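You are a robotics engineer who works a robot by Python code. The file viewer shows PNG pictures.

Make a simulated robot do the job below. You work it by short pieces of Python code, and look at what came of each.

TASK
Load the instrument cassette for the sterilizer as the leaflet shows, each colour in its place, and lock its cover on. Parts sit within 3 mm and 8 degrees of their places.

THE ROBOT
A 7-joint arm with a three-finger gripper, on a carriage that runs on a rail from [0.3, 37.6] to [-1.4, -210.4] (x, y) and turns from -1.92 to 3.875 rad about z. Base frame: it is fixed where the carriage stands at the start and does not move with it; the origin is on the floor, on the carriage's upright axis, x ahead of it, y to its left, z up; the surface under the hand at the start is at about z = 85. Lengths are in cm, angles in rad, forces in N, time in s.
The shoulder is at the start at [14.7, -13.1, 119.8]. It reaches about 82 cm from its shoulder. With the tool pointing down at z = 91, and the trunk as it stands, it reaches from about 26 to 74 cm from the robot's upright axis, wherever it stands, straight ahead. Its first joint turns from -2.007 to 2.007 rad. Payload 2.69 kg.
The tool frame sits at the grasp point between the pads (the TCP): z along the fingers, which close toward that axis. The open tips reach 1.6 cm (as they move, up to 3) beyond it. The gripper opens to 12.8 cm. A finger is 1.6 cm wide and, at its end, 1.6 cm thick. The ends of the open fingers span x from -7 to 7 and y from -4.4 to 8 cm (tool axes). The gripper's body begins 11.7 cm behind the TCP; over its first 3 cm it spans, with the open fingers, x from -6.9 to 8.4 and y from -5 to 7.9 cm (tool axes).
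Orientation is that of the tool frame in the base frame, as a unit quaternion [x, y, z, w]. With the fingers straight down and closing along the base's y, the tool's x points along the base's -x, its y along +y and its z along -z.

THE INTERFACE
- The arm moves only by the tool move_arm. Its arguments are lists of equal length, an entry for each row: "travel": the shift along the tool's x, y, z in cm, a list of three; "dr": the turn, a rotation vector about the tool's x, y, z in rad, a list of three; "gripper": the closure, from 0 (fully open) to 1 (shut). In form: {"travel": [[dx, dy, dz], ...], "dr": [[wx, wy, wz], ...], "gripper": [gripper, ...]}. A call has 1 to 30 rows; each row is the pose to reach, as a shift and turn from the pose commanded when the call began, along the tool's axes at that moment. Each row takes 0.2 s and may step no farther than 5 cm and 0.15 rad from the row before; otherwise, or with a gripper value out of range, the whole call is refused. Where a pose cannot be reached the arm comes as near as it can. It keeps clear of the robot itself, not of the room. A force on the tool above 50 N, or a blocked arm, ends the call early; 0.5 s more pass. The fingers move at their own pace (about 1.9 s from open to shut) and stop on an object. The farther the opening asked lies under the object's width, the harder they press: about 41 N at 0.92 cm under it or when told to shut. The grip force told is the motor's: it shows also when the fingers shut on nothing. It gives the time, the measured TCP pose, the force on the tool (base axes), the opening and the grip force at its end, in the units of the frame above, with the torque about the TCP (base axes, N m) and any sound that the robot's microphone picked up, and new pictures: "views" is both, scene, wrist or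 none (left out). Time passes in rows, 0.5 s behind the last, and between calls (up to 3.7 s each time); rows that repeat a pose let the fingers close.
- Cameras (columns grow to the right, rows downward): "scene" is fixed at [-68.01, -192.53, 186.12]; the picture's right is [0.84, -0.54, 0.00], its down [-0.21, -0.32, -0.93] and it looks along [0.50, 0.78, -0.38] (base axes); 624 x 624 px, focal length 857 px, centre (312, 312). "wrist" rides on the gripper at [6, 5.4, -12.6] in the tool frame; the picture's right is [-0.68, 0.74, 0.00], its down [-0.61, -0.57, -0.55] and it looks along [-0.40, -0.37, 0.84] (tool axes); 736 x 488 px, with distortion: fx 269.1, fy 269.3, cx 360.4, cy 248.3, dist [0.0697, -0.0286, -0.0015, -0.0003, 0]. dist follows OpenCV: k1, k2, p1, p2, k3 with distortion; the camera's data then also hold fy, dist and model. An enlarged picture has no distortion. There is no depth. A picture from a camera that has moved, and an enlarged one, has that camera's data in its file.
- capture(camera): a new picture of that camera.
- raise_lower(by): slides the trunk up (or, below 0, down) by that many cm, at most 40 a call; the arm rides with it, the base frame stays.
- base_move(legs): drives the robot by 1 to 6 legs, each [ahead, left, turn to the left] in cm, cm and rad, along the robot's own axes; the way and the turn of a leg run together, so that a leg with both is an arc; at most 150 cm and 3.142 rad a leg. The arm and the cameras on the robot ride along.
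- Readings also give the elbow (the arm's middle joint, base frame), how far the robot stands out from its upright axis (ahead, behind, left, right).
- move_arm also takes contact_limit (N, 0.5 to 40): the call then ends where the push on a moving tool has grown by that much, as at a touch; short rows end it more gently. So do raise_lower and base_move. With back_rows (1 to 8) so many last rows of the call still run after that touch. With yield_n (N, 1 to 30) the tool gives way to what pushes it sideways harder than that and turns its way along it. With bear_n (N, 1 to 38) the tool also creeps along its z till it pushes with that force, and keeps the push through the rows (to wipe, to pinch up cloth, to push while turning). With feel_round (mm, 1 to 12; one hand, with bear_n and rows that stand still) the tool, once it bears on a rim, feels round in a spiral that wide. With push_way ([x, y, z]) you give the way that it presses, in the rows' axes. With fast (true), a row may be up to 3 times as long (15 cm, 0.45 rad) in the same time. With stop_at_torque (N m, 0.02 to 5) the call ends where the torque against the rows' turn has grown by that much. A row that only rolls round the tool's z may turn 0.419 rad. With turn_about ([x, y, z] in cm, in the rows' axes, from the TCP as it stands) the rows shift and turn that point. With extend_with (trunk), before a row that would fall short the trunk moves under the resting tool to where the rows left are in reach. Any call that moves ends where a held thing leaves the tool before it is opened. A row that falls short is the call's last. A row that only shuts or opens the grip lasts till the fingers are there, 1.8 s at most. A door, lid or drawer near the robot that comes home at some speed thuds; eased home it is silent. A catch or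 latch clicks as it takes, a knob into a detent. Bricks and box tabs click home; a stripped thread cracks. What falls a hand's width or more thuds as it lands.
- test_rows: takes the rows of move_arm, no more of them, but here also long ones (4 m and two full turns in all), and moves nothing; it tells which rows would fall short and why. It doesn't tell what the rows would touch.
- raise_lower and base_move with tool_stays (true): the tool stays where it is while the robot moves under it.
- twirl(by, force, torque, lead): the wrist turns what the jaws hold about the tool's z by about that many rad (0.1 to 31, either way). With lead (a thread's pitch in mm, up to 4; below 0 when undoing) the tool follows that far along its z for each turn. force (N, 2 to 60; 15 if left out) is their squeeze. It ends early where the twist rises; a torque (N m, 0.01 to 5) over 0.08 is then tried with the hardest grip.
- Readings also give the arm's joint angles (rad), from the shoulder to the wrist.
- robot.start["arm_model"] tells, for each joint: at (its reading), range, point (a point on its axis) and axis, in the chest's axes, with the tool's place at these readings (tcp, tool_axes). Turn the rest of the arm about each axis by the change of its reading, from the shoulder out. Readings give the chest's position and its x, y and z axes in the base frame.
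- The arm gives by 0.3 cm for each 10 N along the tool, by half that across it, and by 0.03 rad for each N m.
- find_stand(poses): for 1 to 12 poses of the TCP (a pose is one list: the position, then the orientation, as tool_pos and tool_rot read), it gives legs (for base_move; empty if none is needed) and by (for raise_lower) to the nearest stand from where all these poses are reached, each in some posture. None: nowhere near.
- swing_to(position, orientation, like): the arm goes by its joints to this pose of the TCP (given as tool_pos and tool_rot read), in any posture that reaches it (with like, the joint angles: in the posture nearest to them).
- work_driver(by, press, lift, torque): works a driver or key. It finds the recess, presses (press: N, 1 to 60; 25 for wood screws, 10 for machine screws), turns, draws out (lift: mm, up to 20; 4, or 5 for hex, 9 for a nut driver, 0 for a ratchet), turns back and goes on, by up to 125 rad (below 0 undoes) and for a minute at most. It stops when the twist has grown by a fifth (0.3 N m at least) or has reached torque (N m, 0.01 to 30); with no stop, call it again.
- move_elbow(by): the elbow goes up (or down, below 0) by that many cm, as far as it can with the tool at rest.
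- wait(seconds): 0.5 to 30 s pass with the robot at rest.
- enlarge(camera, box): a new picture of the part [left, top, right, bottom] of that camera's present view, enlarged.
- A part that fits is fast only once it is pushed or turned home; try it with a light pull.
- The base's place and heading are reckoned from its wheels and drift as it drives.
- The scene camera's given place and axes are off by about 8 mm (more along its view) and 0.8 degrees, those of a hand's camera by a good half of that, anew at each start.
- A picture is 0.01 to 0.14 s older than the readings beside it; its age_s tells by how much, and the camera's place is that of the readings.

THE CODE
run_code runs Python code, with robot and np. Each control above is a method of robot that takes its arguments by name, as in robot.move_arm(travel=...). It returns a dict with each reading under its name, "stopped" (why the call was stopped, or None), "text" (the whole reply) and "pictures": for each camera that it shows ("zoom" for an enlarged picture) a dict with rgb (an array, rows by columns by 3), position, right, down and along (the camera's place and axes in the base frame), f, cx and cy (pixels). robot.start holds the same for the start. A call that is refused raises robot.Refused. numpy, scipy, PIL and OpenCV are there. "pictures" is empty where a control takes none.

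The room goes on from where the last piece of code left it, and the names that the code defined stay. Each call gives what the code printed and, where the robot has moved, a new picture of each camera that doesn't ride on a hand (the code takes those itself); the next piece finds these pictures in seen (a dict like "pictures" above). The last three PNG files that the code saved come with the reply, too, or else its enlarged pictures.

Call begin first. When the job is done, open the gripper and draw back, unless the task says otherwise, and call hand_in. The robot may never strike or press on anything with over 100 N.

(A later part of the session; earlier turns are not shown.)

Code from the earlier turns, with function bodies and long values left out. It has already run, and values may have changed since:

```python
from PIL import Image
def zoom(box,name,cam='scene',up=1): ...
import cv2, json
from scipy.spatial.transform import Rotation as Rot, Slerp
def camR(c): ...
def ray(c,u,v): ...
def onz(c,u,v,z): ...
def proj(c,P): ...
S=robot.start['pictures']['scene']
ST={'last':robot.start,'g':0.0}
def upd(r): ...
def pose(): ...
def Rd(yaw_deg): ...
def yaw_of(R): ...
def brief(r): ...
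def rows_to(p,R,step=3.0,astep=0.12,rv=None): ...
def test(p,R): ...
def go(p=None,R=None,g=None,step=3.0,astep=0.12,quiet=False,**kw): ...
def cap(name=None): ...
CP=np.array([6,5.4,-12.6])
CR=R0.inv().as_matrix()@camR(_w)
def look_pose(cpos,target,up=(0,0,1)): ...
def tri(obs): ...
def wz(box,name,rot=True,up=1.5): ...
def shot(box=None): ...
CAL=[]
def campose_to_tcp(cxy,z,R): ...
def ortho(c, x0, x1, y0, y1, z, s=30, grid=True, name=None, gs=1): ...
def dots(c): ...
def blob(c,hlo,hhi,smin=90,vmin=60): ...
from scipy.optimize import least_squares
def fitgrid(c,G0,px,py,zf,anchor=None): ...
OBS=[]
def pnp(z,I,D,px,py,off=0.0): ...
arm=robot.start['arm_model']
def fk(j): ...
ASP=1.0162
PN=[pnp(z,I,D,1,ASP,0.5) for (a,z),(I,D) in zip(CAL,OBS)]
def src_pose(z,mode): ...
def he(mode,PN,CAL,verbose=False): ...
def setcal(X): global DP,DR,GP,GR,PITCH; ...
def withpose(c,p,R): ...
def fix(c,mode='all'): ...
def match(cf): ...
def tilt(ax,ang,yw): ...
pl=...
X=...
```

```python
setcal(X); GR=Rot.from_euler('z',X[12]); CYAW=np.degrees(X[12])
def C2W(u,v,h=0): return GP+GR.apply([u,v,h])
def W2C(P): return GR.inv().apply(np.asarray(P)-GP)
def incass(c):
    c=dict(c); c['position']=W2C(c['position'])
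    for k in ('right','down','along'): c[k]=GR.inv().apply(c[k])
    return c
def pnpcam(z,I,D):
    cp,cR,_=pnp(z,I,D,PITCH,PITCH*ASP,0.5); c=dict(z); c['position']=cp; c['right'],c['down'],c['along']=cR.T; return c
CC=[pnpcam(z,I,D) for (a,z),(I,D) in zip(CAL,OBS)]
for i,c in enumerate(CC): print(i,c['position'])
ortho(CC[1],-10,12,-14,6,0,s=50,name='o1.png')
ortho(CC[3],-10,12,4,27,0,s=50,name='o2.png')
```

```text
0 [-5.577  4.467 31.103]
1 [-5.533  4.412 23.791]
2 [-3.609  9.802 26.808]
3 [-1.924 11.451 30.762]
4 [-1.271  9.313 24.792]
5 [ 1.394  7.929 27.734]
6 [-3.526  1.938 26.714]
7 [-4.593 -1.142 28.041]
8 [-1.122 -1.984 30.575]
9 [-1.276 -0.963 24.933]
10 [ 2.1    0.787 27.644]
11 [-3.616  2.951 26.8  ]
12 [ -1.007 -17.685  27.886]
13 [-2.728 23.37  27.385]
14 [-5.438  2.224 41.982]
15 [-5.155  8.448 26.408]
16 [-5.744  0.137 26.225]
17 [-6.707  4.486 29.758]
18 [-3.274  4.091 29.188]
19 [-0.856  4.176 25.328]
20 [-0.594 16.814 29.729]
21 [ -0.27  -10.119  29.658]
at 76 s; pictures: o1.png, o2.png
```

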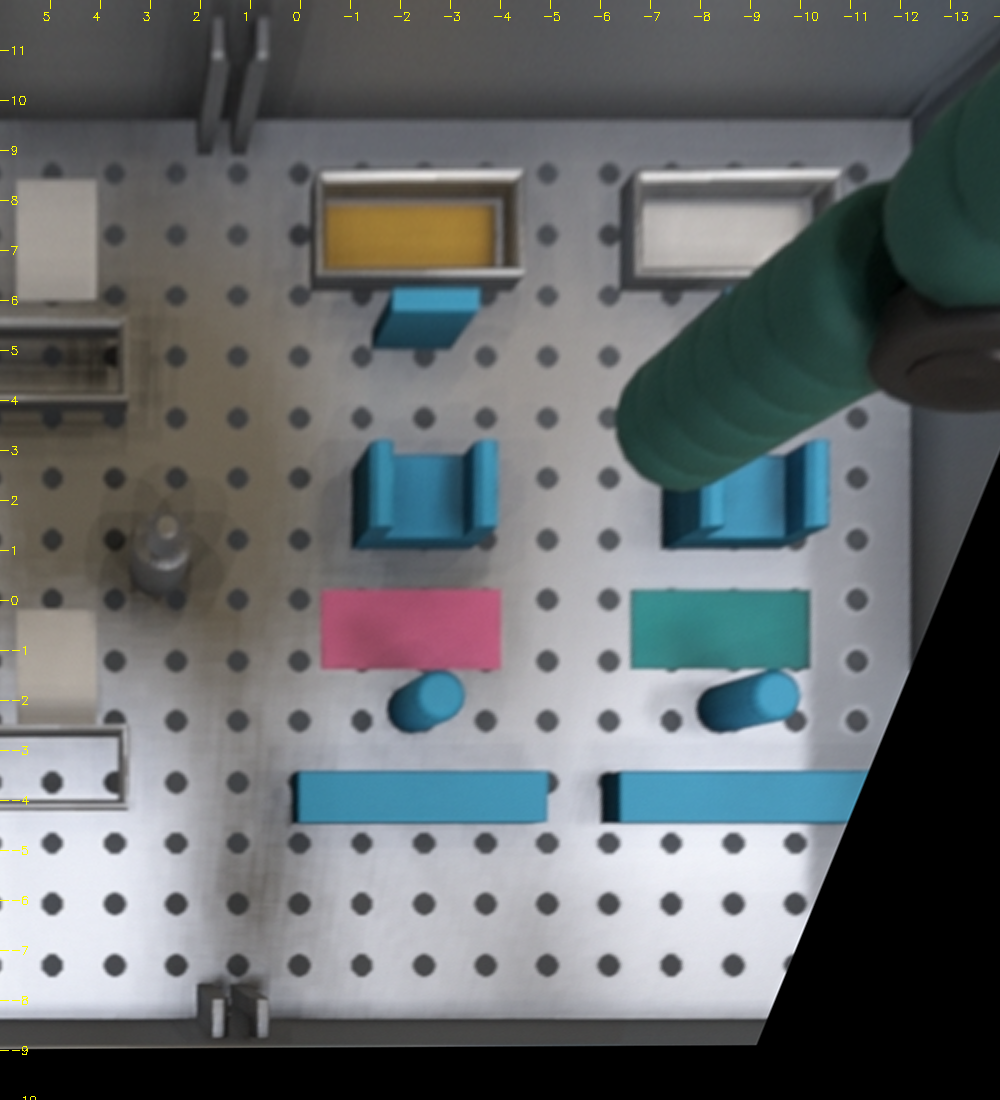

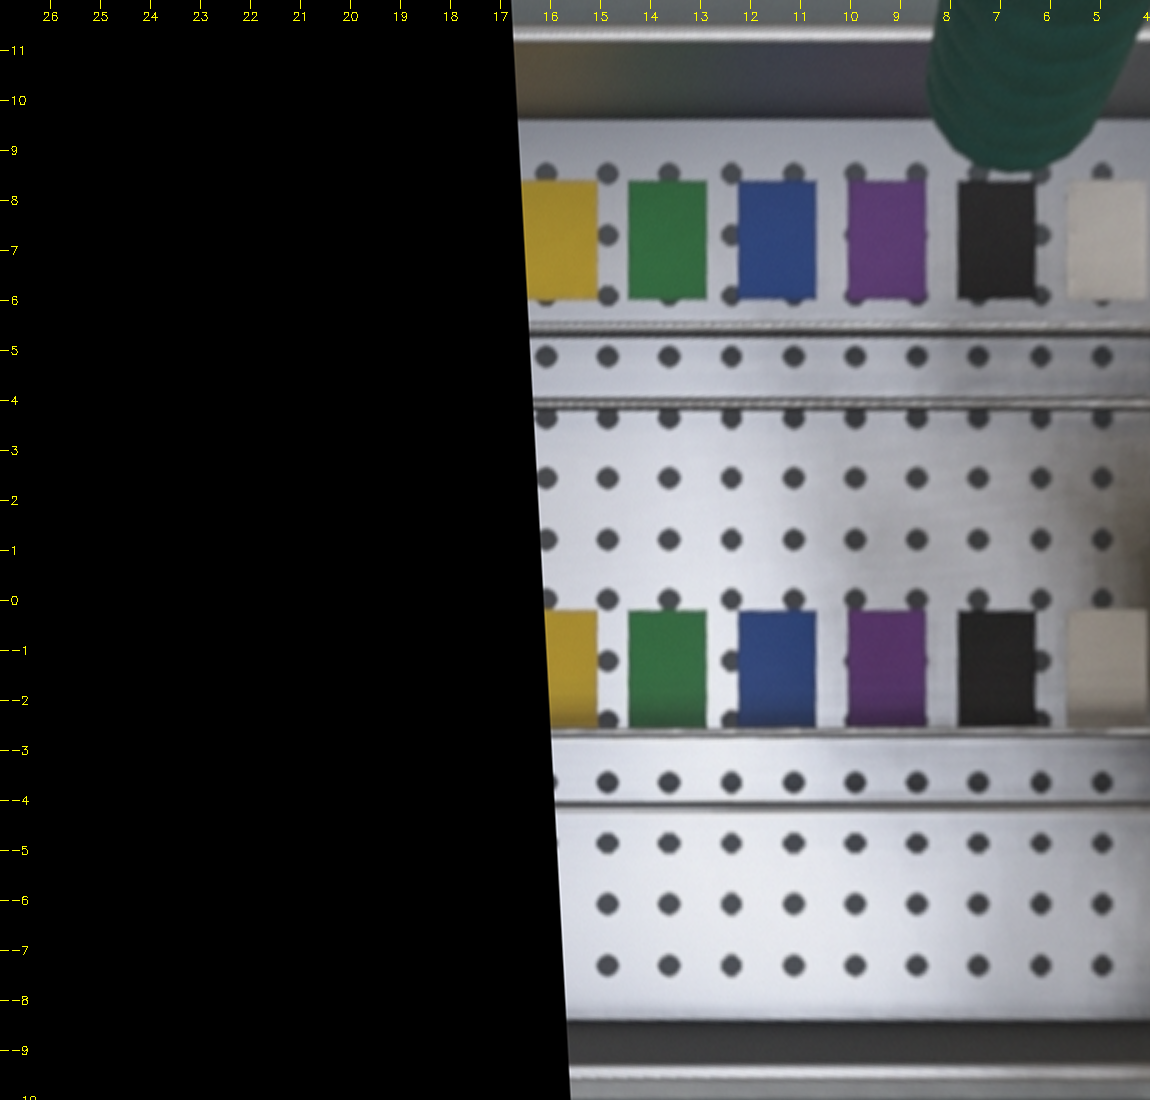

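```python
def grip(g,n=1,quiet=False):
    ST['g']=g
    r=upd(robot.move_arm(travel=[[0,0,0]]*n,dr=[[0,0,0]]*n,gripper=[float(g)]*n))
    if not quiet: brief(r)
    return r
def szoom(P,half=20):
    u,v=proj(S,P); return robot.enlarge(camera='scene',box=[float(u-half),float(v-half),float(u+half),float(v+half)])['pictures']['zoom']
FG={}
ims=[];ims2=[]
for g in (0.5,0.7,0.8,0.85,0.9,1.0):
    r=grip(g,2); z=shot([250,120,490,279]); FG[g]=(r['gripper_width'],z,shot())
    ims.append(cv2.resize(z['rgb'],(490,324)))
    s=szoom(pose()[0]+[0,0,4],30); ims2.append(cv2.resize(s['rgb'],(490,490)))
def mosaic(ims,n,name):
    while len(ims)%n: ims=ims+[ims[0]*0]
    Image.fromarray(np.vstack([np.hstack(ims[i:i+n]) for i in range(0,len(ims),n)])).save(name)
mosaic(ims,3,'m.png'); mosaic(ims2,3,'m2.png'); Image.fromarray(FG[0.85][2]['rgb']).save('w.png')
```

```text
t 77.5 pos [ 53.94  -0.22 104.94] yaw 42.6 z [ 0.005 -0.002 -1.   ] F [-0.5, 0.1, 0.1] T [0.0, -0.01, 0.03] w 6.38 ff 0.2 stop None 
t 78.5 pos [ 53.94  -0.22 104.94] yaw 42.6 z [ 0.005 -0.002 -1.   ] F [0.1, -0.4, -0.7] T [0.01, 0.0, -0.02] w 3.88 ff 0.3 stop None 
t 79.5 pos [ 53.94  -0.22 104.94] yaw 42.6 z [ 0.005 -0.002 -1.   ] F [0.6, -0.1, 0.2] T [0.03, -0.03, 0.03] w 2.55 ff 0.1 stop None 
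t 80.3 pos [ 53.94  -0.22 104.94] yaw 42.6 z [ 0.005 -0.002 -1.   ] F [-0.1, -0.3, -0.2] T [-0.01, -0.03, -0.05] w 1.95 ff 0.0 stop None 
t 81.1 pos [ 53.94  -0.22 104.94] yaw 42.6 z [ 0.005 -0.002 -1.   ] F [0.1, 0.2, -0.1] T [0.01, -0.01, 0.0] w 1.25 ff 0.0 stop None 
t 82.1 pos [ 53.94  -0.22 104.94] yaw 42.6 z [ 0.005 -0.002 -1.   ] F [0.2, -0.4, -0.9] T [0.0, 0.02, 0.02] w 0.23 ff 39.5 stop None
at 82 s; pictures: scene, m.png, m2.png, w.png
```

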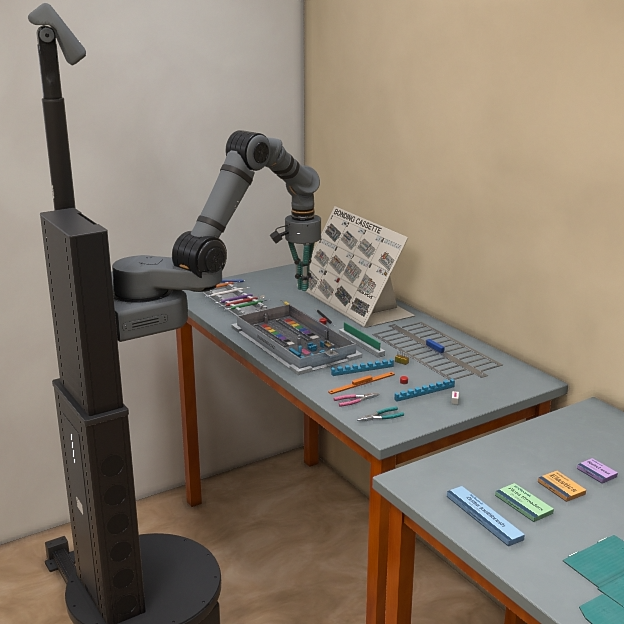

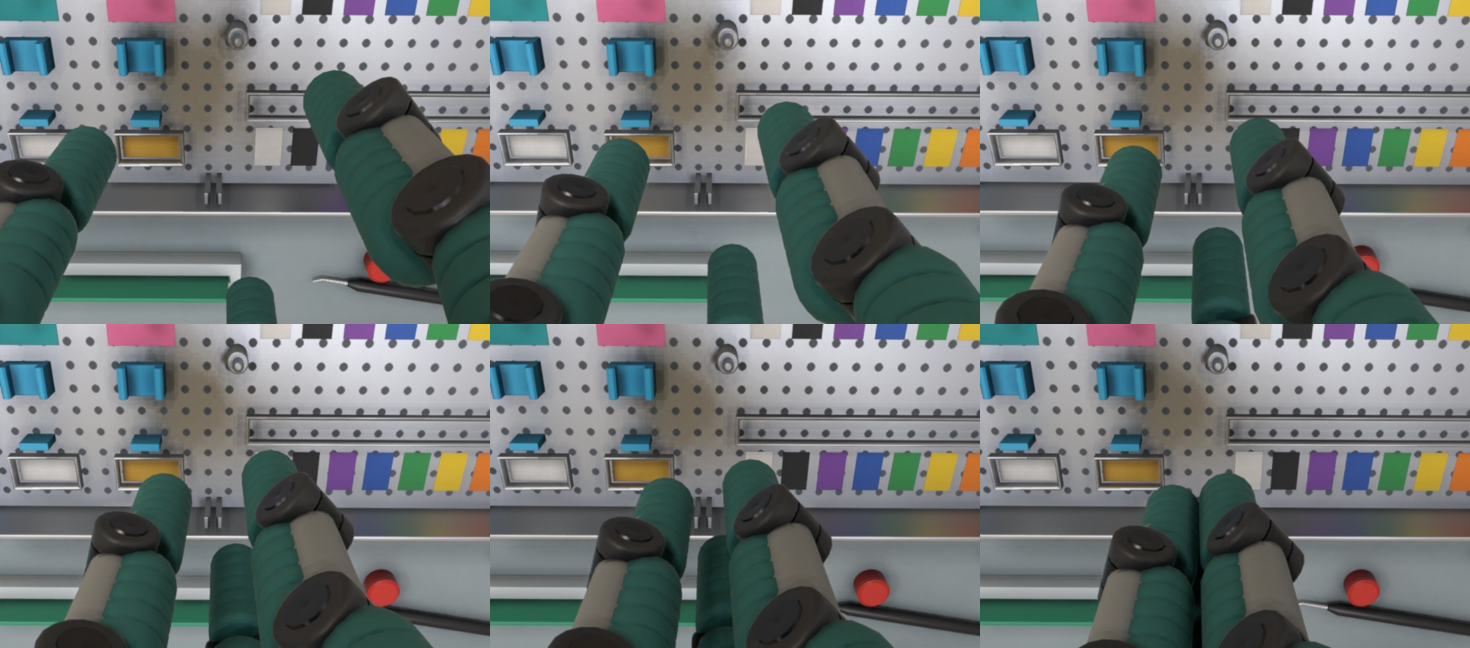

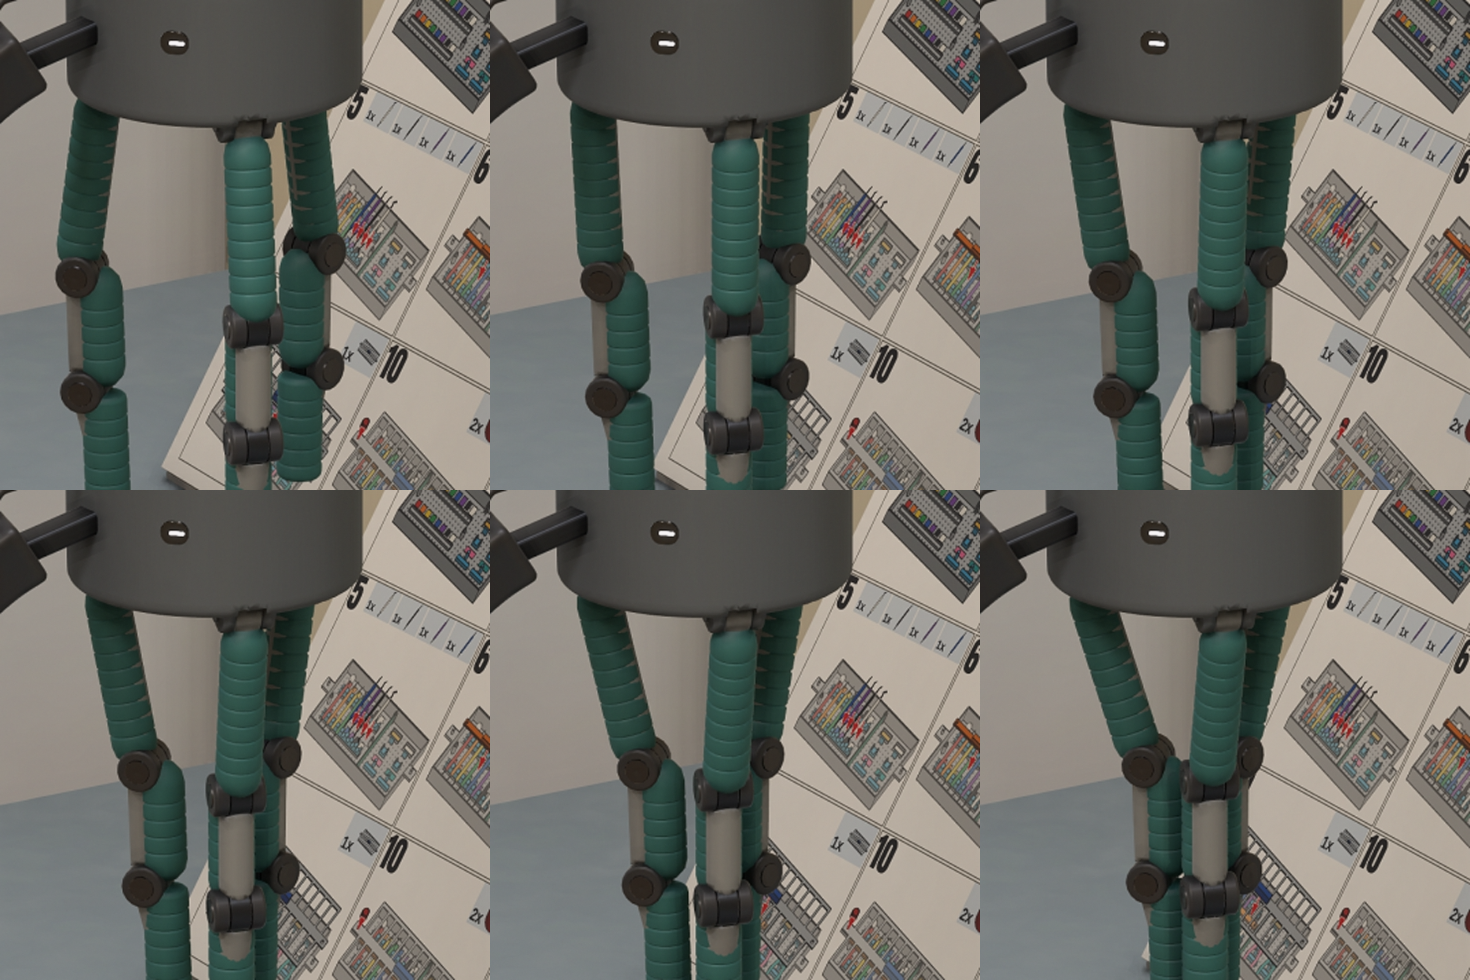

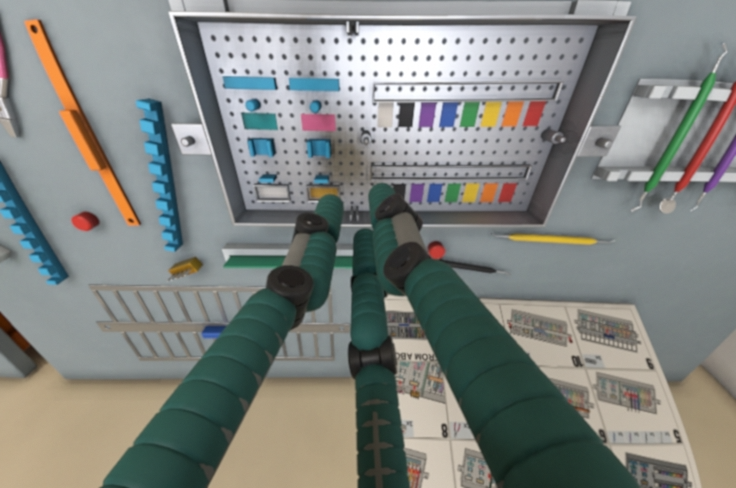

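```python
grip(0.8,2)
s=szoom(pose()[0]+[0,0,-0.5],18); Image.fromarray(s['rgb']).save('s.png')
grip(0.0,2)
SV={}
def view(cxy,z,yw,box=[110,0,610,331],g=None):
    R=Rd(yw); p=campose_to_tcp(cxy,z,R); r=go(p,R,g=g,quiet=True); upd(robot.wait(seconds=0.5)); return fix(shot(box))
SV['r1']=view((50,-36),108,42.6)
ortho(SV['r1'],35,80,-62,-14,85,s=22,name='o1.png',gs=2)
SV['l1']=view((48,38),108,42.6)
ortho(SV['l1'],35,80,14,64,85,s=22,name='o2.png',gs=2)
```

```text
t 83.1 pos [ 53.94  -0.22 104.94] yaw 42.6 z [ 0.005 -0.002 -1.   ] F [0.9, -0.7, -0.1] T [0.0, -0.01, -0.01] w 2.6 ff 0.5 stop None 
t 84.9 pos [ 53.94  -0.22 104.94] yaw 42.6 z [ 0.005 -0.002 -1.   ] F [-1.0, -0.6, -0.4] T [-0.02, 0.01, 0.01] w 12.8 ff 0.1 stop None
at 94 s; pictures: scene, s.png, o1.png, o2.png
```

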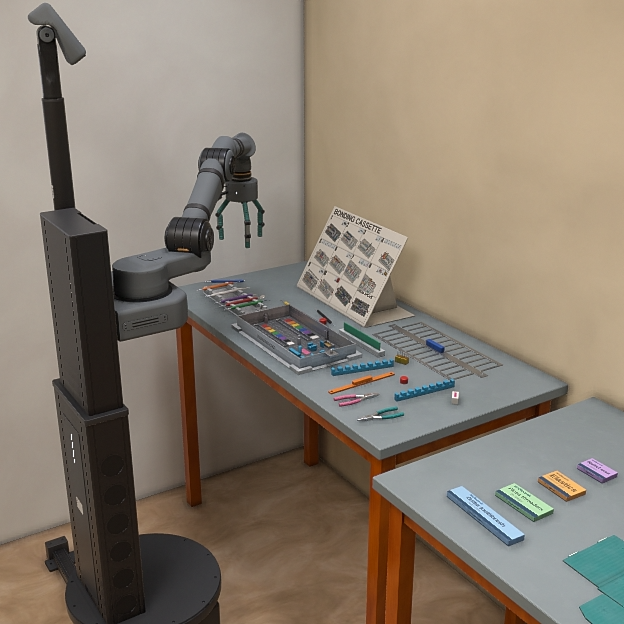

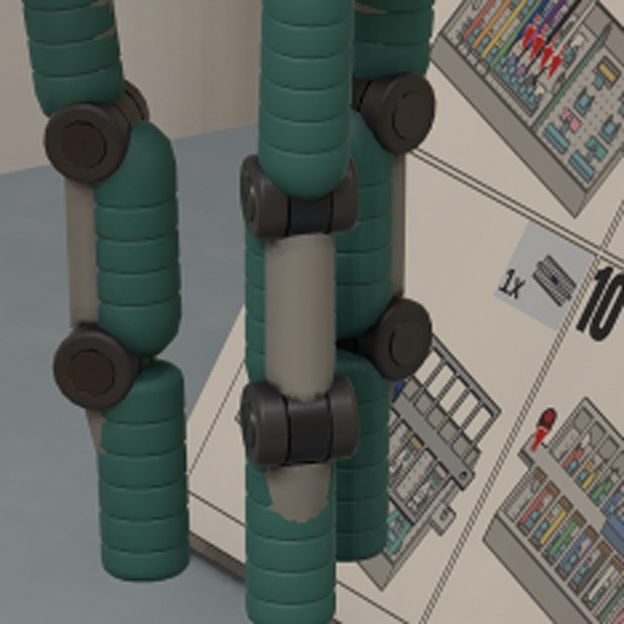

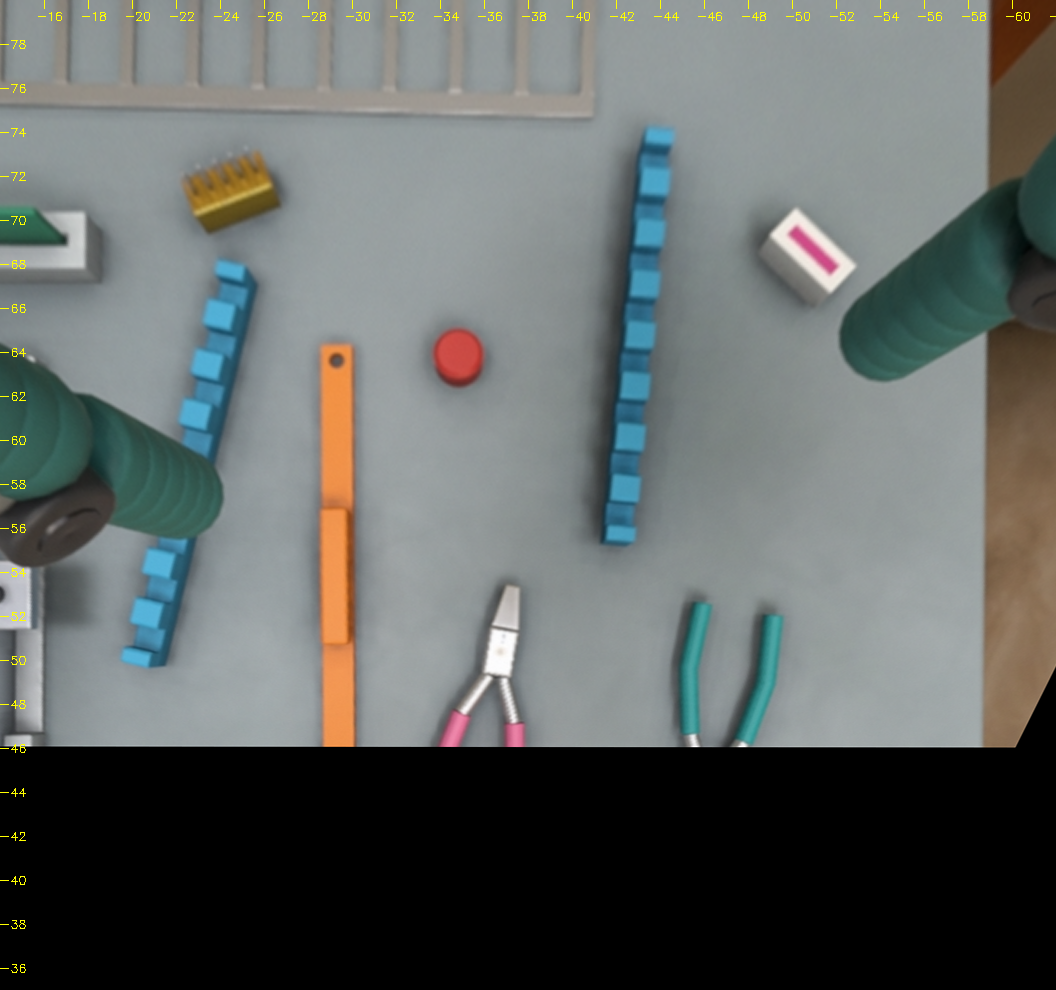

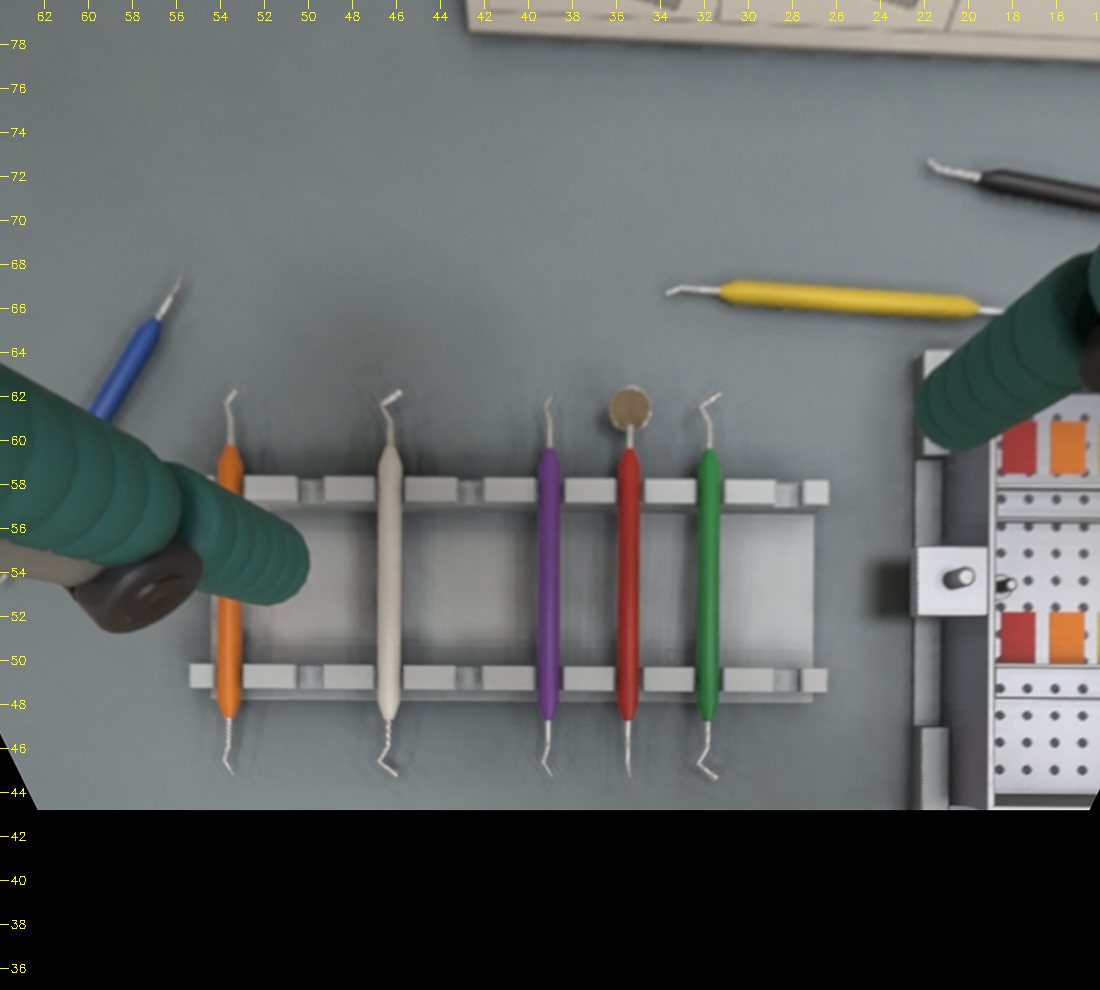

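```python
def src_pose(z,mode='all'):
    Rc=Rot.from_matrix(camR(z)@CR.T); pc=np.array(z['position'])-Rc.apply(CP)
    Rt=Rot.from_quat(z['tq']); pt=z['tp']
    pf,Rf=fk(z['j']); pf=pf+BASE; Rf=Rot.from_matrix(Rf)
    if np.linalg.norm(pf-(pc+pt)/2)>0.45: return (pc+pt)/2,Rot.concatenate([Rc,Rt]).mean()
    return (pc+pt+pf)/3,Rot.concatenate([Rc,Rt,Rf]).mean()
BASE=np.array([0,0,121.8])
def est():
    c=shot(); return src_pose(c)
def rel(dw,n=None,Rw=None,g=None,step=2.0,quiet=False,**kw):
    # relative move, world axes
    _,Rc=pose(); d=Rc.inv().apply(np.array(dw,float)); w=np.zeros(3) if Rw is None else Rc.inv().apply(Rw.as_rotvec())
    if g is not None: ST['g']=g
    if n is None: n=int(max(1,np.ceil(np.linalg.norm(d)/step),np.ceil(np.linalg.norm(w)/0.1)))
    r=upd(robot.move_arm(travel=[list(map(float,d*(i+1)/n)) for i in range(n)],dr=[list(map(float,w*(i+1)/n)) for i in range(n)],gripper=[float(ST['g'])]*n,**kw))
    if not quiet: brief(r)
    return r
def fine(p,R,tol=0.05,it=3,quiet=False,**kw):
    p=np.array(p,float)
    for k in range(it+1):
        pe,Re=est(); d=p-pe; dR=R*Re.inv()
        if (np.abs(d).max()<tol and dR.magnitude()<0.003) or k==it: break
        r=rel(d,Rw=dR,quiet=True,**kw)
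        if r['stopped']: brief(r); break
    if not quiet: print('fine',k,'at',pe,'err',d,np.degrees(dR.as_rotvec()))
    return pe,Re
def down(dz,lim=3,step=0.15,**kw):
    n=min(30,int(np.ceil(dz/step))); return rel([0,0,-dz],n=n,contact_limit=lim,**kw)
go([56,10,108],Rd(42.6),g=0.8,quiet=True)
go([58,-35,102],Rd(0),quiet=True); go([58,-35,89.5],Rd(0)); fine([58,-35,89.5],Rd(0))
r=down(3); print(r['text']); print(est()[0])
r=upd(robot.wait(seconds=0.5)); brief(r)
rel([0,0,1])
```

```text
t 102.3 pos [ 58.14 -35.5   89.54] yaw 0.0 z [-0.002  0.002 -1.   ] F [0.0, -0.5, 0.4] T [-0.01, -0.01, -0.02] w 2.61 ff 0.1 stop None 
fine 3 at [ 57.847 -35.037  89.526] err [ 0.153  0.037 -0.026] [0.214 0.428 0.158]
t 107.1 pos [ 57.86 -34.89  87.85] yaw 0.0 z [ 0.008 -0.004 -1.   ] F [-0.6, -0.3, -0.2] T [0.02, -0.01, 0.03] w 2.61 ff 0.1 stop stopped in row 12: the force on the tool changed by as much as was asked; the commanded pose now lies on the row's line, as far along as the tool got 
time_s: 107.1
tool_pos: [57.86, -34.89, 87.85]
tool_rot: [0.0, 1.0, -0.002, 0.004]
force: [-0.6, -0.3, -0.2]
ft_torque: [0.02, -0.01, 0.03]
gripper_width: 2.61
finger_force: 0.1
joint angles: [0.946, -0.468, 1.204, 1.087, -0.262, 0.984, -0.74]
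elbow: [39.87, -25.9, 128.85]
joints allow a turn about the tool's z of: [3.84, -2.269]
trunk travel left (down, up): [-83.4, 15.6]
robot x, y, heading: [-0.36, 0.07, -0.001]
stands out: [64.7, 21.9, 58.7, 231.4]
chest position: [-0.02, 0.02, 121.63]
chest axes: [[1.0, 0.0, 0.0002], [0.0, 1.0, -0.0001], [-0.0002, 0.0001, 1.0]]
stopped in row 12: the force on the tool changed by as much as was asked; the commanded pose now lies on the row's line, as far along as the tool got
[ 57.902 -34.895  87.978]
t 107.7 pos [ 57.86 -34.89  87.94] yaw -0.1 z [ 0.008 -0.004 -1.   ] F [0.1, -0.4, -0.6] T [-0.01, 0.01, -0.02] w 2.61 ff 0.0 stop None 
t 108.3 pos [ 57.82 -34.97  88.83] yaw -0.1 z [ 0.008 -0.004 -1.   ] F [-0.6, 0.4, 0.8] T [0.04, -0.01, 0.03] w 2.61 ff 0.0 stop None
at 108 s; pictures: scene
```

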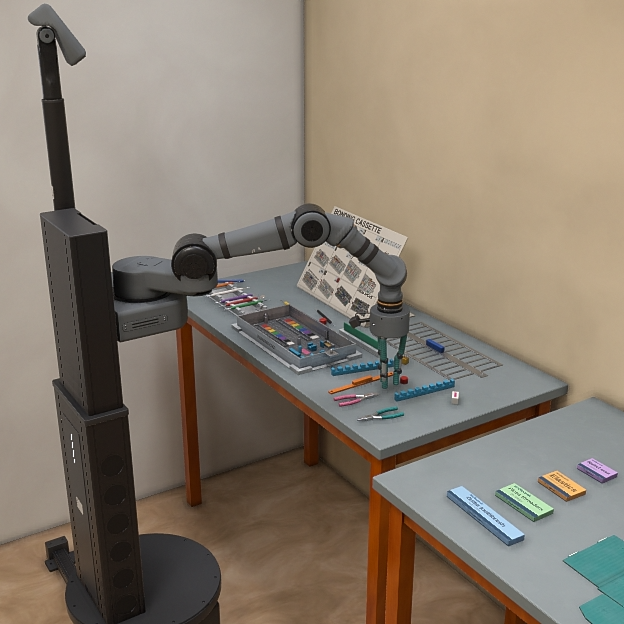

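```python
for g in (0.92,0.7):
    grip(g,2,True); r=down(2,step=0.08); upd(robot.wait(seconds=0.5)); print(g,est()[0]); rel([0,0,1],quiet=True)
go([58,-35,100],Rd(0),g=0.8,quiet=True)
go([54,-1,96],Rd(0))
def loc(box=[150,0,570,278],quiet=True):
    z=shot(box); cf=fix(z); I,D=match(cf)
    if len(I)<15:
        cf['n']=0; return cf
    # pose from grid, with reading as weak prior
    obj=GP+GR.apply(np.c_[I*[PITCH,PITCH*ASP],np.zeros(len(I))])
    def res(x):
        c2=withpose(cf,cf['p']+x[:3],Rot.from_rotvec(x[3:])*cf['R'])
        return np.r_[(proj(c2,obj)-D-.5).ravel()/0.35,x[:3]/0.06,x[3:]/0.0012]
    s=least_squares(res,np.zeros(6),loss='soft_l1')
    c2=withpose(cf,cf['p']+s.x[:3],Rot.from_rotvec(s.x[3:])*cf['R']); c2['n']=len(I); c2['corr']=s.x
    if not quiet: print('loc n',len(I),'corr',s.x[:3],np.degrees(s.x[3:]))
    return c2
c0=loc(quiet=False)
for d in ([0,0,0],[.1,0,0],[.1,0,0],[.1,0,0],[-.1,0,0],[-.1,0,0],[-.1,0,0],[0,.1,0],[0,.1,0],[0,.1,0],[0,-.1,0],[0,-.1,0],[0,-.1,0],[0,0,-1],[0,0,-1],[0,0,1],[0,0,1]):
    rel(d,quiet=True); c1=loc(); print(d,c1['p']-c0['p'],np.degrees((c1['R']*c0['R'].inv()).as_rotvec()),c1['n'],c1['corr'][:3])
```

```text
t 113.1 pos [ 57.81 -34.87  87.88] yaw 0.0 z [ 0.008 -0.004 -1.   ] F [-0.1, 1.0, 0.3] T [-0.01, 0.03, 0.03] w 0.98 ff 0.1 stop stopped in row 18: the force on the tool changed by as much as was asked; the commanded pose now lies on the row's line, as far along as the tool got 
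0.92 [ 57.887 -34.893  87.87 ]
t 118.5 pos [ 57.85 -35.03  87.99] yaw 0.0 z [ 0.008 -0.004 -1.   ] F [-0.3, -0.4, -0.7] T [0.0, 0.0, 0.01] w 3.79 ff 0.2 stop stopped in row 14: the force on the tool changed by as much as was asked; the commanded pose now lies on the row's line, as far along as the tool got 
0.7 [ 57.85  -34.985  88.043]
t 123.8 pos [53.97 -0.83 95.98] yaw -0.1 z [-0.002 -0.004 -1.   ] F [-0.6, 0.2, 0.4] T [0.01, -0.01, 0.0] w 2.6 ff 0.0 stop None 
loc n 130 corr [ 0.022  0.138 -0.145] [-0.088 -0.021  0.06 ]
[0, 0, 0] [-0.073 -0.147 -0.009] [ 0.259 -0.022  0.012] 133 [ 0.043 -0.012 -0.137]
[0.1, 0, 0] [-0.03  -0.08  -0.107] [ 0.288  0.018 -0.002] 133 [-0.001 -0.01  -0.072]
[0.1, 0, 0] [ 0.099 -0.148 -0.113] [ 0.288  0.022 -0.014] 134 [-0.024 -0.003 -0.134]
[0.1, 0, 0] [ 0.199 -0.156 -0.094] [ 0.291  0.011 -0.016] 134 [-0.025 -0.007 -0.049]
[-0.1, 0, 0] [ 0.174 -0.166 -0.102] [ 0.274 -0.004  0.008] 133 [ 0.006  0.011 -0.082]
[-0.1, 0, 0] [ 0.051 -0.189 -0.108] [ 0.278 -0.004  0.01 ] 132 [ 0.06  -0.003 -0.154]
[-0.1, 0, 0] [-0.089 -0.217 -0.108] [0.277 0.01  0.014] 132 [ 0.069 -0.017 -0.126]
[0, 0.1, 0] [-0.156 -0.225 -0.1  ] [ 0.284 -0.008  0.012] 132 [-0.02  -0.03  -0.143]
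[0, 0.1, 0] [-0.177 -0.107 -0.101] [ 0.3    0.015 -0.008] 130 [-0.     0.026 -0.085]
[0, 0.1, 0] [-0.153 -0.046 -0.097] [0.291 0.045 0.01 ] 129 [-0.057 -0.04  -0.107]
[0, -0.1, 0] [-0.161 -0.04  -0.103] [ 0.273  0.    -0.008] 131 [ 0.031  0.043 -0.13 ]
[0, -0.1, 0] [-0.207 -0.114 -0.104] [ 0.286  0.029 -0.002] 131 [ 0.029  0.048 -0.071]
[0, -0.1, 0] [-0.206 -0.19  -0.093] [ 0.307 -0.004 -0.007] 127 [-0.091  0.002 -0.046]
[0, 0, -1] [-0.125 -0.224 -1.079] [ 0.28   0.105 -0.03 ] 130 [ 0.003  0.069 -0.041]
[0, 0, -1] [-0.219 -0.305 -2.031] [ 0.263  0.08  -0.037] 125 [ 0.013  0.014 -0.091]
[0, 0, 1] [-0.215 -0.462 -1.084] [0.318 0.006 0.   ] 130 [-0.072  0.024 -0.168]
[0, 0, 1] [-0.297 -0.469 -0.122] [ 0.297 -0.064  0.005] 127 [-0.144 -0.018 -0.158]
at 132 s; pictures: scene, 246_zoom.png, 248_zoom.png, 250_zoom.png
```

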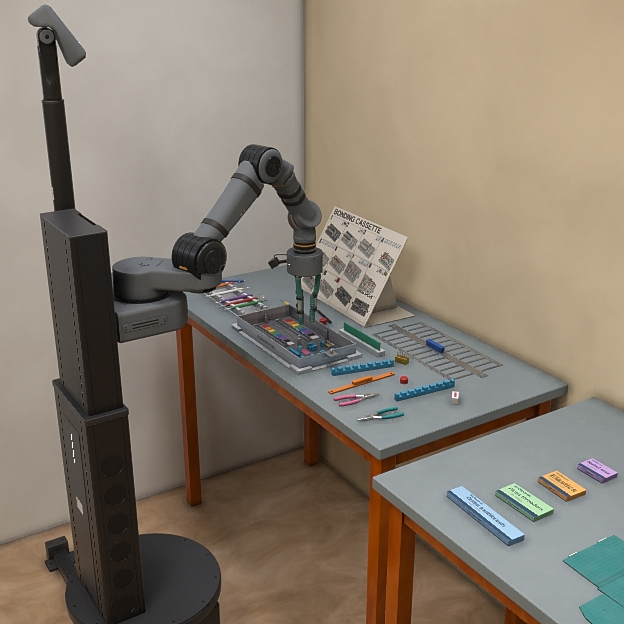

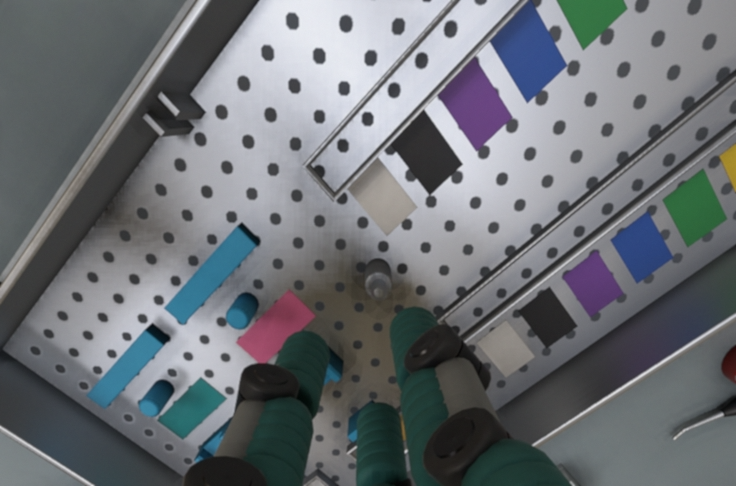

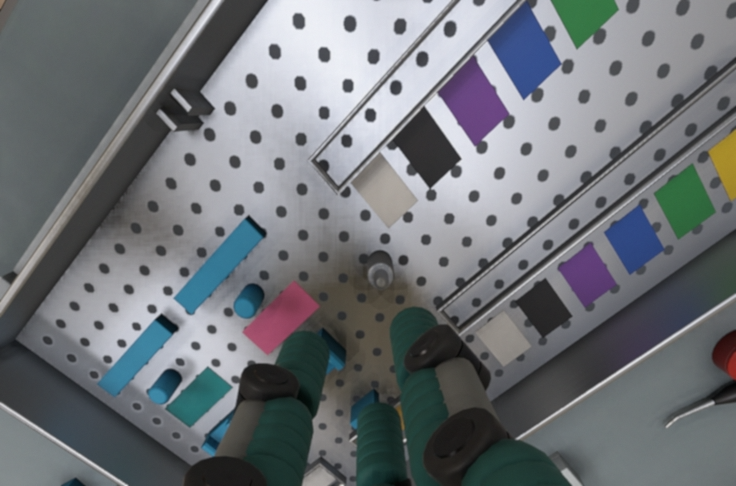

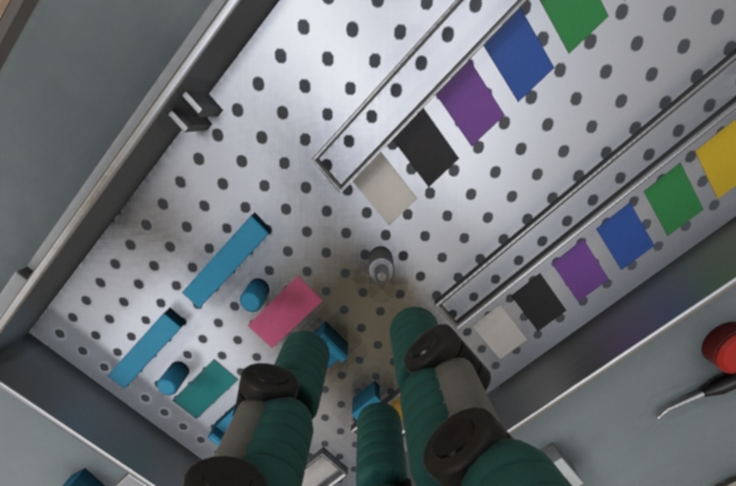

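```python
def shot(box=None):
    r=robot.capture(camera='wrist') if box is None else robot.enlarge(camera='wrist',box=[float(b) for b in box])
    c=dict(r['pictures']['wrist' if box is None else 'zoom']); L=ST['last']
    c['tp']=np.array(L['tool_pos']); c['tq']=np.array(L['tool_rot']); c['j']=L['joint angles']; c['chest']=np.array(L['chest position']); c['trunk']=L['trunk travel left (down, up)']; c['base']=L['robot x, y, heading']; c['cax']=np.array(L['chest axes'])
    return c
c0=loc()
def rep(tag):
    c1=loc(); print(tag,ST['last']['time_s'],c1['p']-c0['p'],np.degrees((c1['R']*c0['R'].inv()).as_rotvec()),c1['corr'][:3],c1['chest'],c1['trunk'],c1['base'],c1['j'])
for k in range(3): upd(robot.wait(seconds=2)); rep('wait')
for k in range(4): rel([0,0,0],quiet=True); rep('zero')
for k in range(3):
    rel([0,0,-2],quiet=True); rep('dn'); rel([0,0,2],quiet=True); rep('up')
for k in range(2):
    r=upd(robot.move_arm(travel=[[0,0,1],[0,0,2],[0,0,1],[0,0,0],[0,0,0]],dr=[[0,0,0]]*5,gripper=[0.8]*5)); rep('loop')
Image.fromarray(np.zeros((8,8,3),np.uint8)).save('n.png')
```

```text
wait 134.0 [ 0.095 -0.01   0.049] [-0.009  0.041 -0.012] [-0.046 -0.027 -0.12 ] [ -0.01  -0.   121.45] [-83.4, 15.6] [-0.36, 0.07, -0.001] [0.773, -1.037, 0.716, 1.805, -0.185, 0.723, 0.077]
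wait 136.0 [ 0.095 -0.011  0.05 ] [-0.006  0.04  -0.012] [-0.045 -0.029 -0.119] [ -0.01  -0.   121.45] [-83.4, 15.6] [-0.36, 0.07, -0.001] [0.773, -1.037, 0.716, 1.805, -0.185, 0.723, 0.077]
wait 138.0 [ 0.093 -0.01   0.051] [-0.007  0.033 -0.012] [-0.047 -0.028 -0.118] [ -0.01  -0.   121.45] [-83.4, 15.6] [-0.36, 0.07, -0.001] [0.773, -1.037, 0.716, 1.805, -0.185, 0.723, 0.077]
zero 138.2 [ 0.093 -0.013  0.05 ] [-0.006  0.036 -0.013] [-0.047 -0.027 -0.119] [ -0.01  -0.   121.45] [-83.4, 15.6] [-0.36, 0.07, -0.001] [0.773, -1.037, 0.716, 1.805, -0.185, 0.723, 0.077]
zero 138.5 [ 0.096 -0.011  0.049] [-0.007  0.043 -0.012] [-0.045 -0.026 -0.12 ] [ -0.01  -0.   121.45] [-83.4, 15.6] [-0.36, 0.07, -0.001] [0.773, -1.037, 0.716, 1.805, -0.185, 0.723, 0.077]
zero 138.8 [ 0.092 -0.011  0.05 ] [-0.009  0.034 -0.014] [-0.048 -0.028 -0.119] [ -0.01  -0.   121.45] [-83.4, 15.6] [-0.36, 0.07, -0.001] [0.773, -1.037, 0.716, 1.805, -0.185, 0.723, 0.077]
zero 139.1 [ 0.095 -0.011  0.05 ] [-0.009  0.038 -0.012] [-0.046 -0.026 -0.119] [ -0.01  -0.   121.45] [-83.4, 15.6] [-0.36, 0.07, -0.001] [0.773, -1.037, 0.716, 1.805, -0.185, 0.723, 0.077]
dn 139.9 [ 0.096  0.002 -1.929] [-0.02   0.141 -0.04 ] [-0.059 -0.002 -0.107] [ -0.02  -0.   121.45] [-83.4, 15.6] [-0.36, 0.07, -0.001] [0.777, -1.04, 0.77, 1.806, -0.169, 0.661, 0.094]
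up 140.7 [ 0.093 -0.008  0.037] [0.006 0.002 0.013] [ 0.028 -0.04  -0.135] [  0.    -0.   121.45] [-83.4, 15.6] [-0.36, 0.07, -0.001] [0.768, -1.03, 0.714, 1.81, -0.185, 0.719, 0.077]
dn 141.5 [ 0.078  0.178 -2.104] [-0.028  0.119 -0.032] [-0.03  -0.004 -0.111] [  0.     0.01 121.45] [-83.4, 15.6] [-0.36, 0.07, -0.001] [0.768, -1.035, 0.771, 1.81, -0.168, 0.653, 0.099]
up 142.4 [-0.017  0.18  -0.072] [ 0.018  0.055 -0.002] [-0.069 -0.024 -0.129] [ -0.01   0.01 121.45] [-83.4, 15.6] [-0.36, 0.07, -0.001] [0.763, -1.028, 0.714, 1.817, -0.183, 0.712, 0.082]
dn 143.0 [ 0.173  0.296 -1.931] [-0.028  0.106 -0.048] [ 0.067  0.007 -0.125] [ -0.01  -0.   121.45] [-83.4, 15.6] [-0.36, 0.07, -0.001] [0.761, -1.028, 0.764, 1.812, -0.168, 0.658, 0.099]
up 143.9 [ 0.045  0.184 -0.175] [0.024 0.059 0.002] [-0.001 -0.018 -0.122] [  0.    -0.   121.45] [-83.4, 15.6] [-0.36, 0.07, -0.001] [0.756, -1.021, 0.716, 1.819, -0.182, 0.709, 0.082]
loop 145.0 [ 0.068  0.21  -0.132] [ 0.059 -0.018 -0.015] [-0.003 -0.021 -0.102] [ -0.01   0.01 121.45] [-83.4, 15.6] [-0.36, 0.07, -0.001] [0.75, -1.014, 0.714, 1.822, -0.182, 0.707, 0.082]
loop 146.1 [ 0.176  0.121 -0.068] [0.02  0.003 0.018] [-0.056  0.047 -0.124] [ -0.01  -0.   121.45] [-83.4, 15.6] [-0.36, 0.07, -0.001] [0.745, -1.005, 0.712, 1.82, -0.182, 0.709, 0.077]
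at 146 s; pictures: scene, n.png
```

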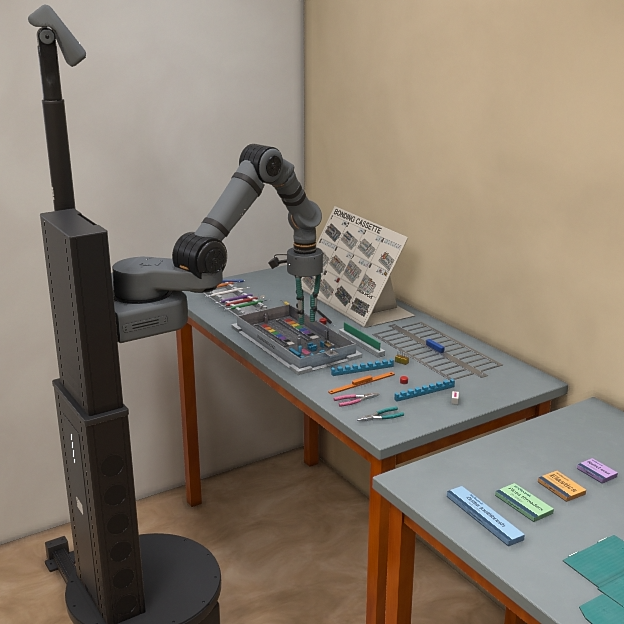

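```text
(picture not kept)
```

```python
def src_pose(z,mode='all'):
    Rc=Rot.from_matrix(camR(z)@CR.T); pc=np.array(z['position'])-Rc.apply(CP)
    Rt=Rot.from_quat(z['tq']); pt=z['tp']
    pf,Rf=fk(z['j']); A=Rot.from_matrix(z['cax'].T); pf=A.apply(pf)+z['chest']; Rf=A*Rot.from_matrix(Rf)
    if np.linalg.norm(pf-(pc+pt)/2)>0.45: return (pc+pt)/2,Rot.concatenate([Rc,Rt]).mean()
    return (pc+pt+pf)/3,Rot.concatenate([Rc,Rt,Rf]).mean()
C0=GP+GR.apply([0.5*PITCH,4.5*PITCH*ASP,0]); print(C0,CYAW)
def C2W(u,v,h=0): return C0+GR.apply([u,v,h])
def W2C(P): return GR.inv().apply(np.asarray(P)-C0)
def settle(t=1.0): return upd(robot.wait(seconds=t))
def zoomat(cf,P,half):
    # enlarged picture round world point P (half width in cm), with the pose of cf
    raw=dict(cf); raw.update(f=269.1,fy=269.3,cx=360.4,cy=248.3,dist=[0.0697,-0.0286,-0.0015,-0.0003,0])
    u,v=proj(raw,P); dep=(np.asarray(P)-cf['position'])@cf['along']; hp=max(half*269/dep,20); hv=hp*486/736
    u=np.clip(u,hp,736-hp); v=np.clip(v,hv,488-hv)
    z=shot([u-hp,v-hv,u+hp,v+hv]); return withpose(z,cf['p'],cf['R'])
def blank(): Image.fromarray(np.zeros((8,8,3),np.uint8)).save('n.png')
def lookc(u,v,z,yw,g=0):
    R=Rd(yw); p=campose_to_tcp(C2W(u,v)[:2],z,R); go(p,R,g=g,quiet=True); settle(); return loc(quiet=False)
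c=lookc(-5,-3,94,42.6)
A1=[zoomat(c,C2W(-4,-2,0),3),zoomat(c,C2W(4,-2,0),3),zoomat(c,C2W(-8.5,-4,1),3),zoomat(c,C2W(0,-3,1.5),3),zoomat(c,C2W(8.5,-4,1.5),3),zoomat(c,C2W(6.5,-8,0),3)]
mosaic([a['rgb'] for a in A1],2,'m.png')
```

```text
[52.845  3.244 85.453] -0.442467927169236
loc n 134 corr [-0.044 -0.074  0.028] [-0.057 -0.045  0.009]
at 149 s; pictures: scene, m.png
```

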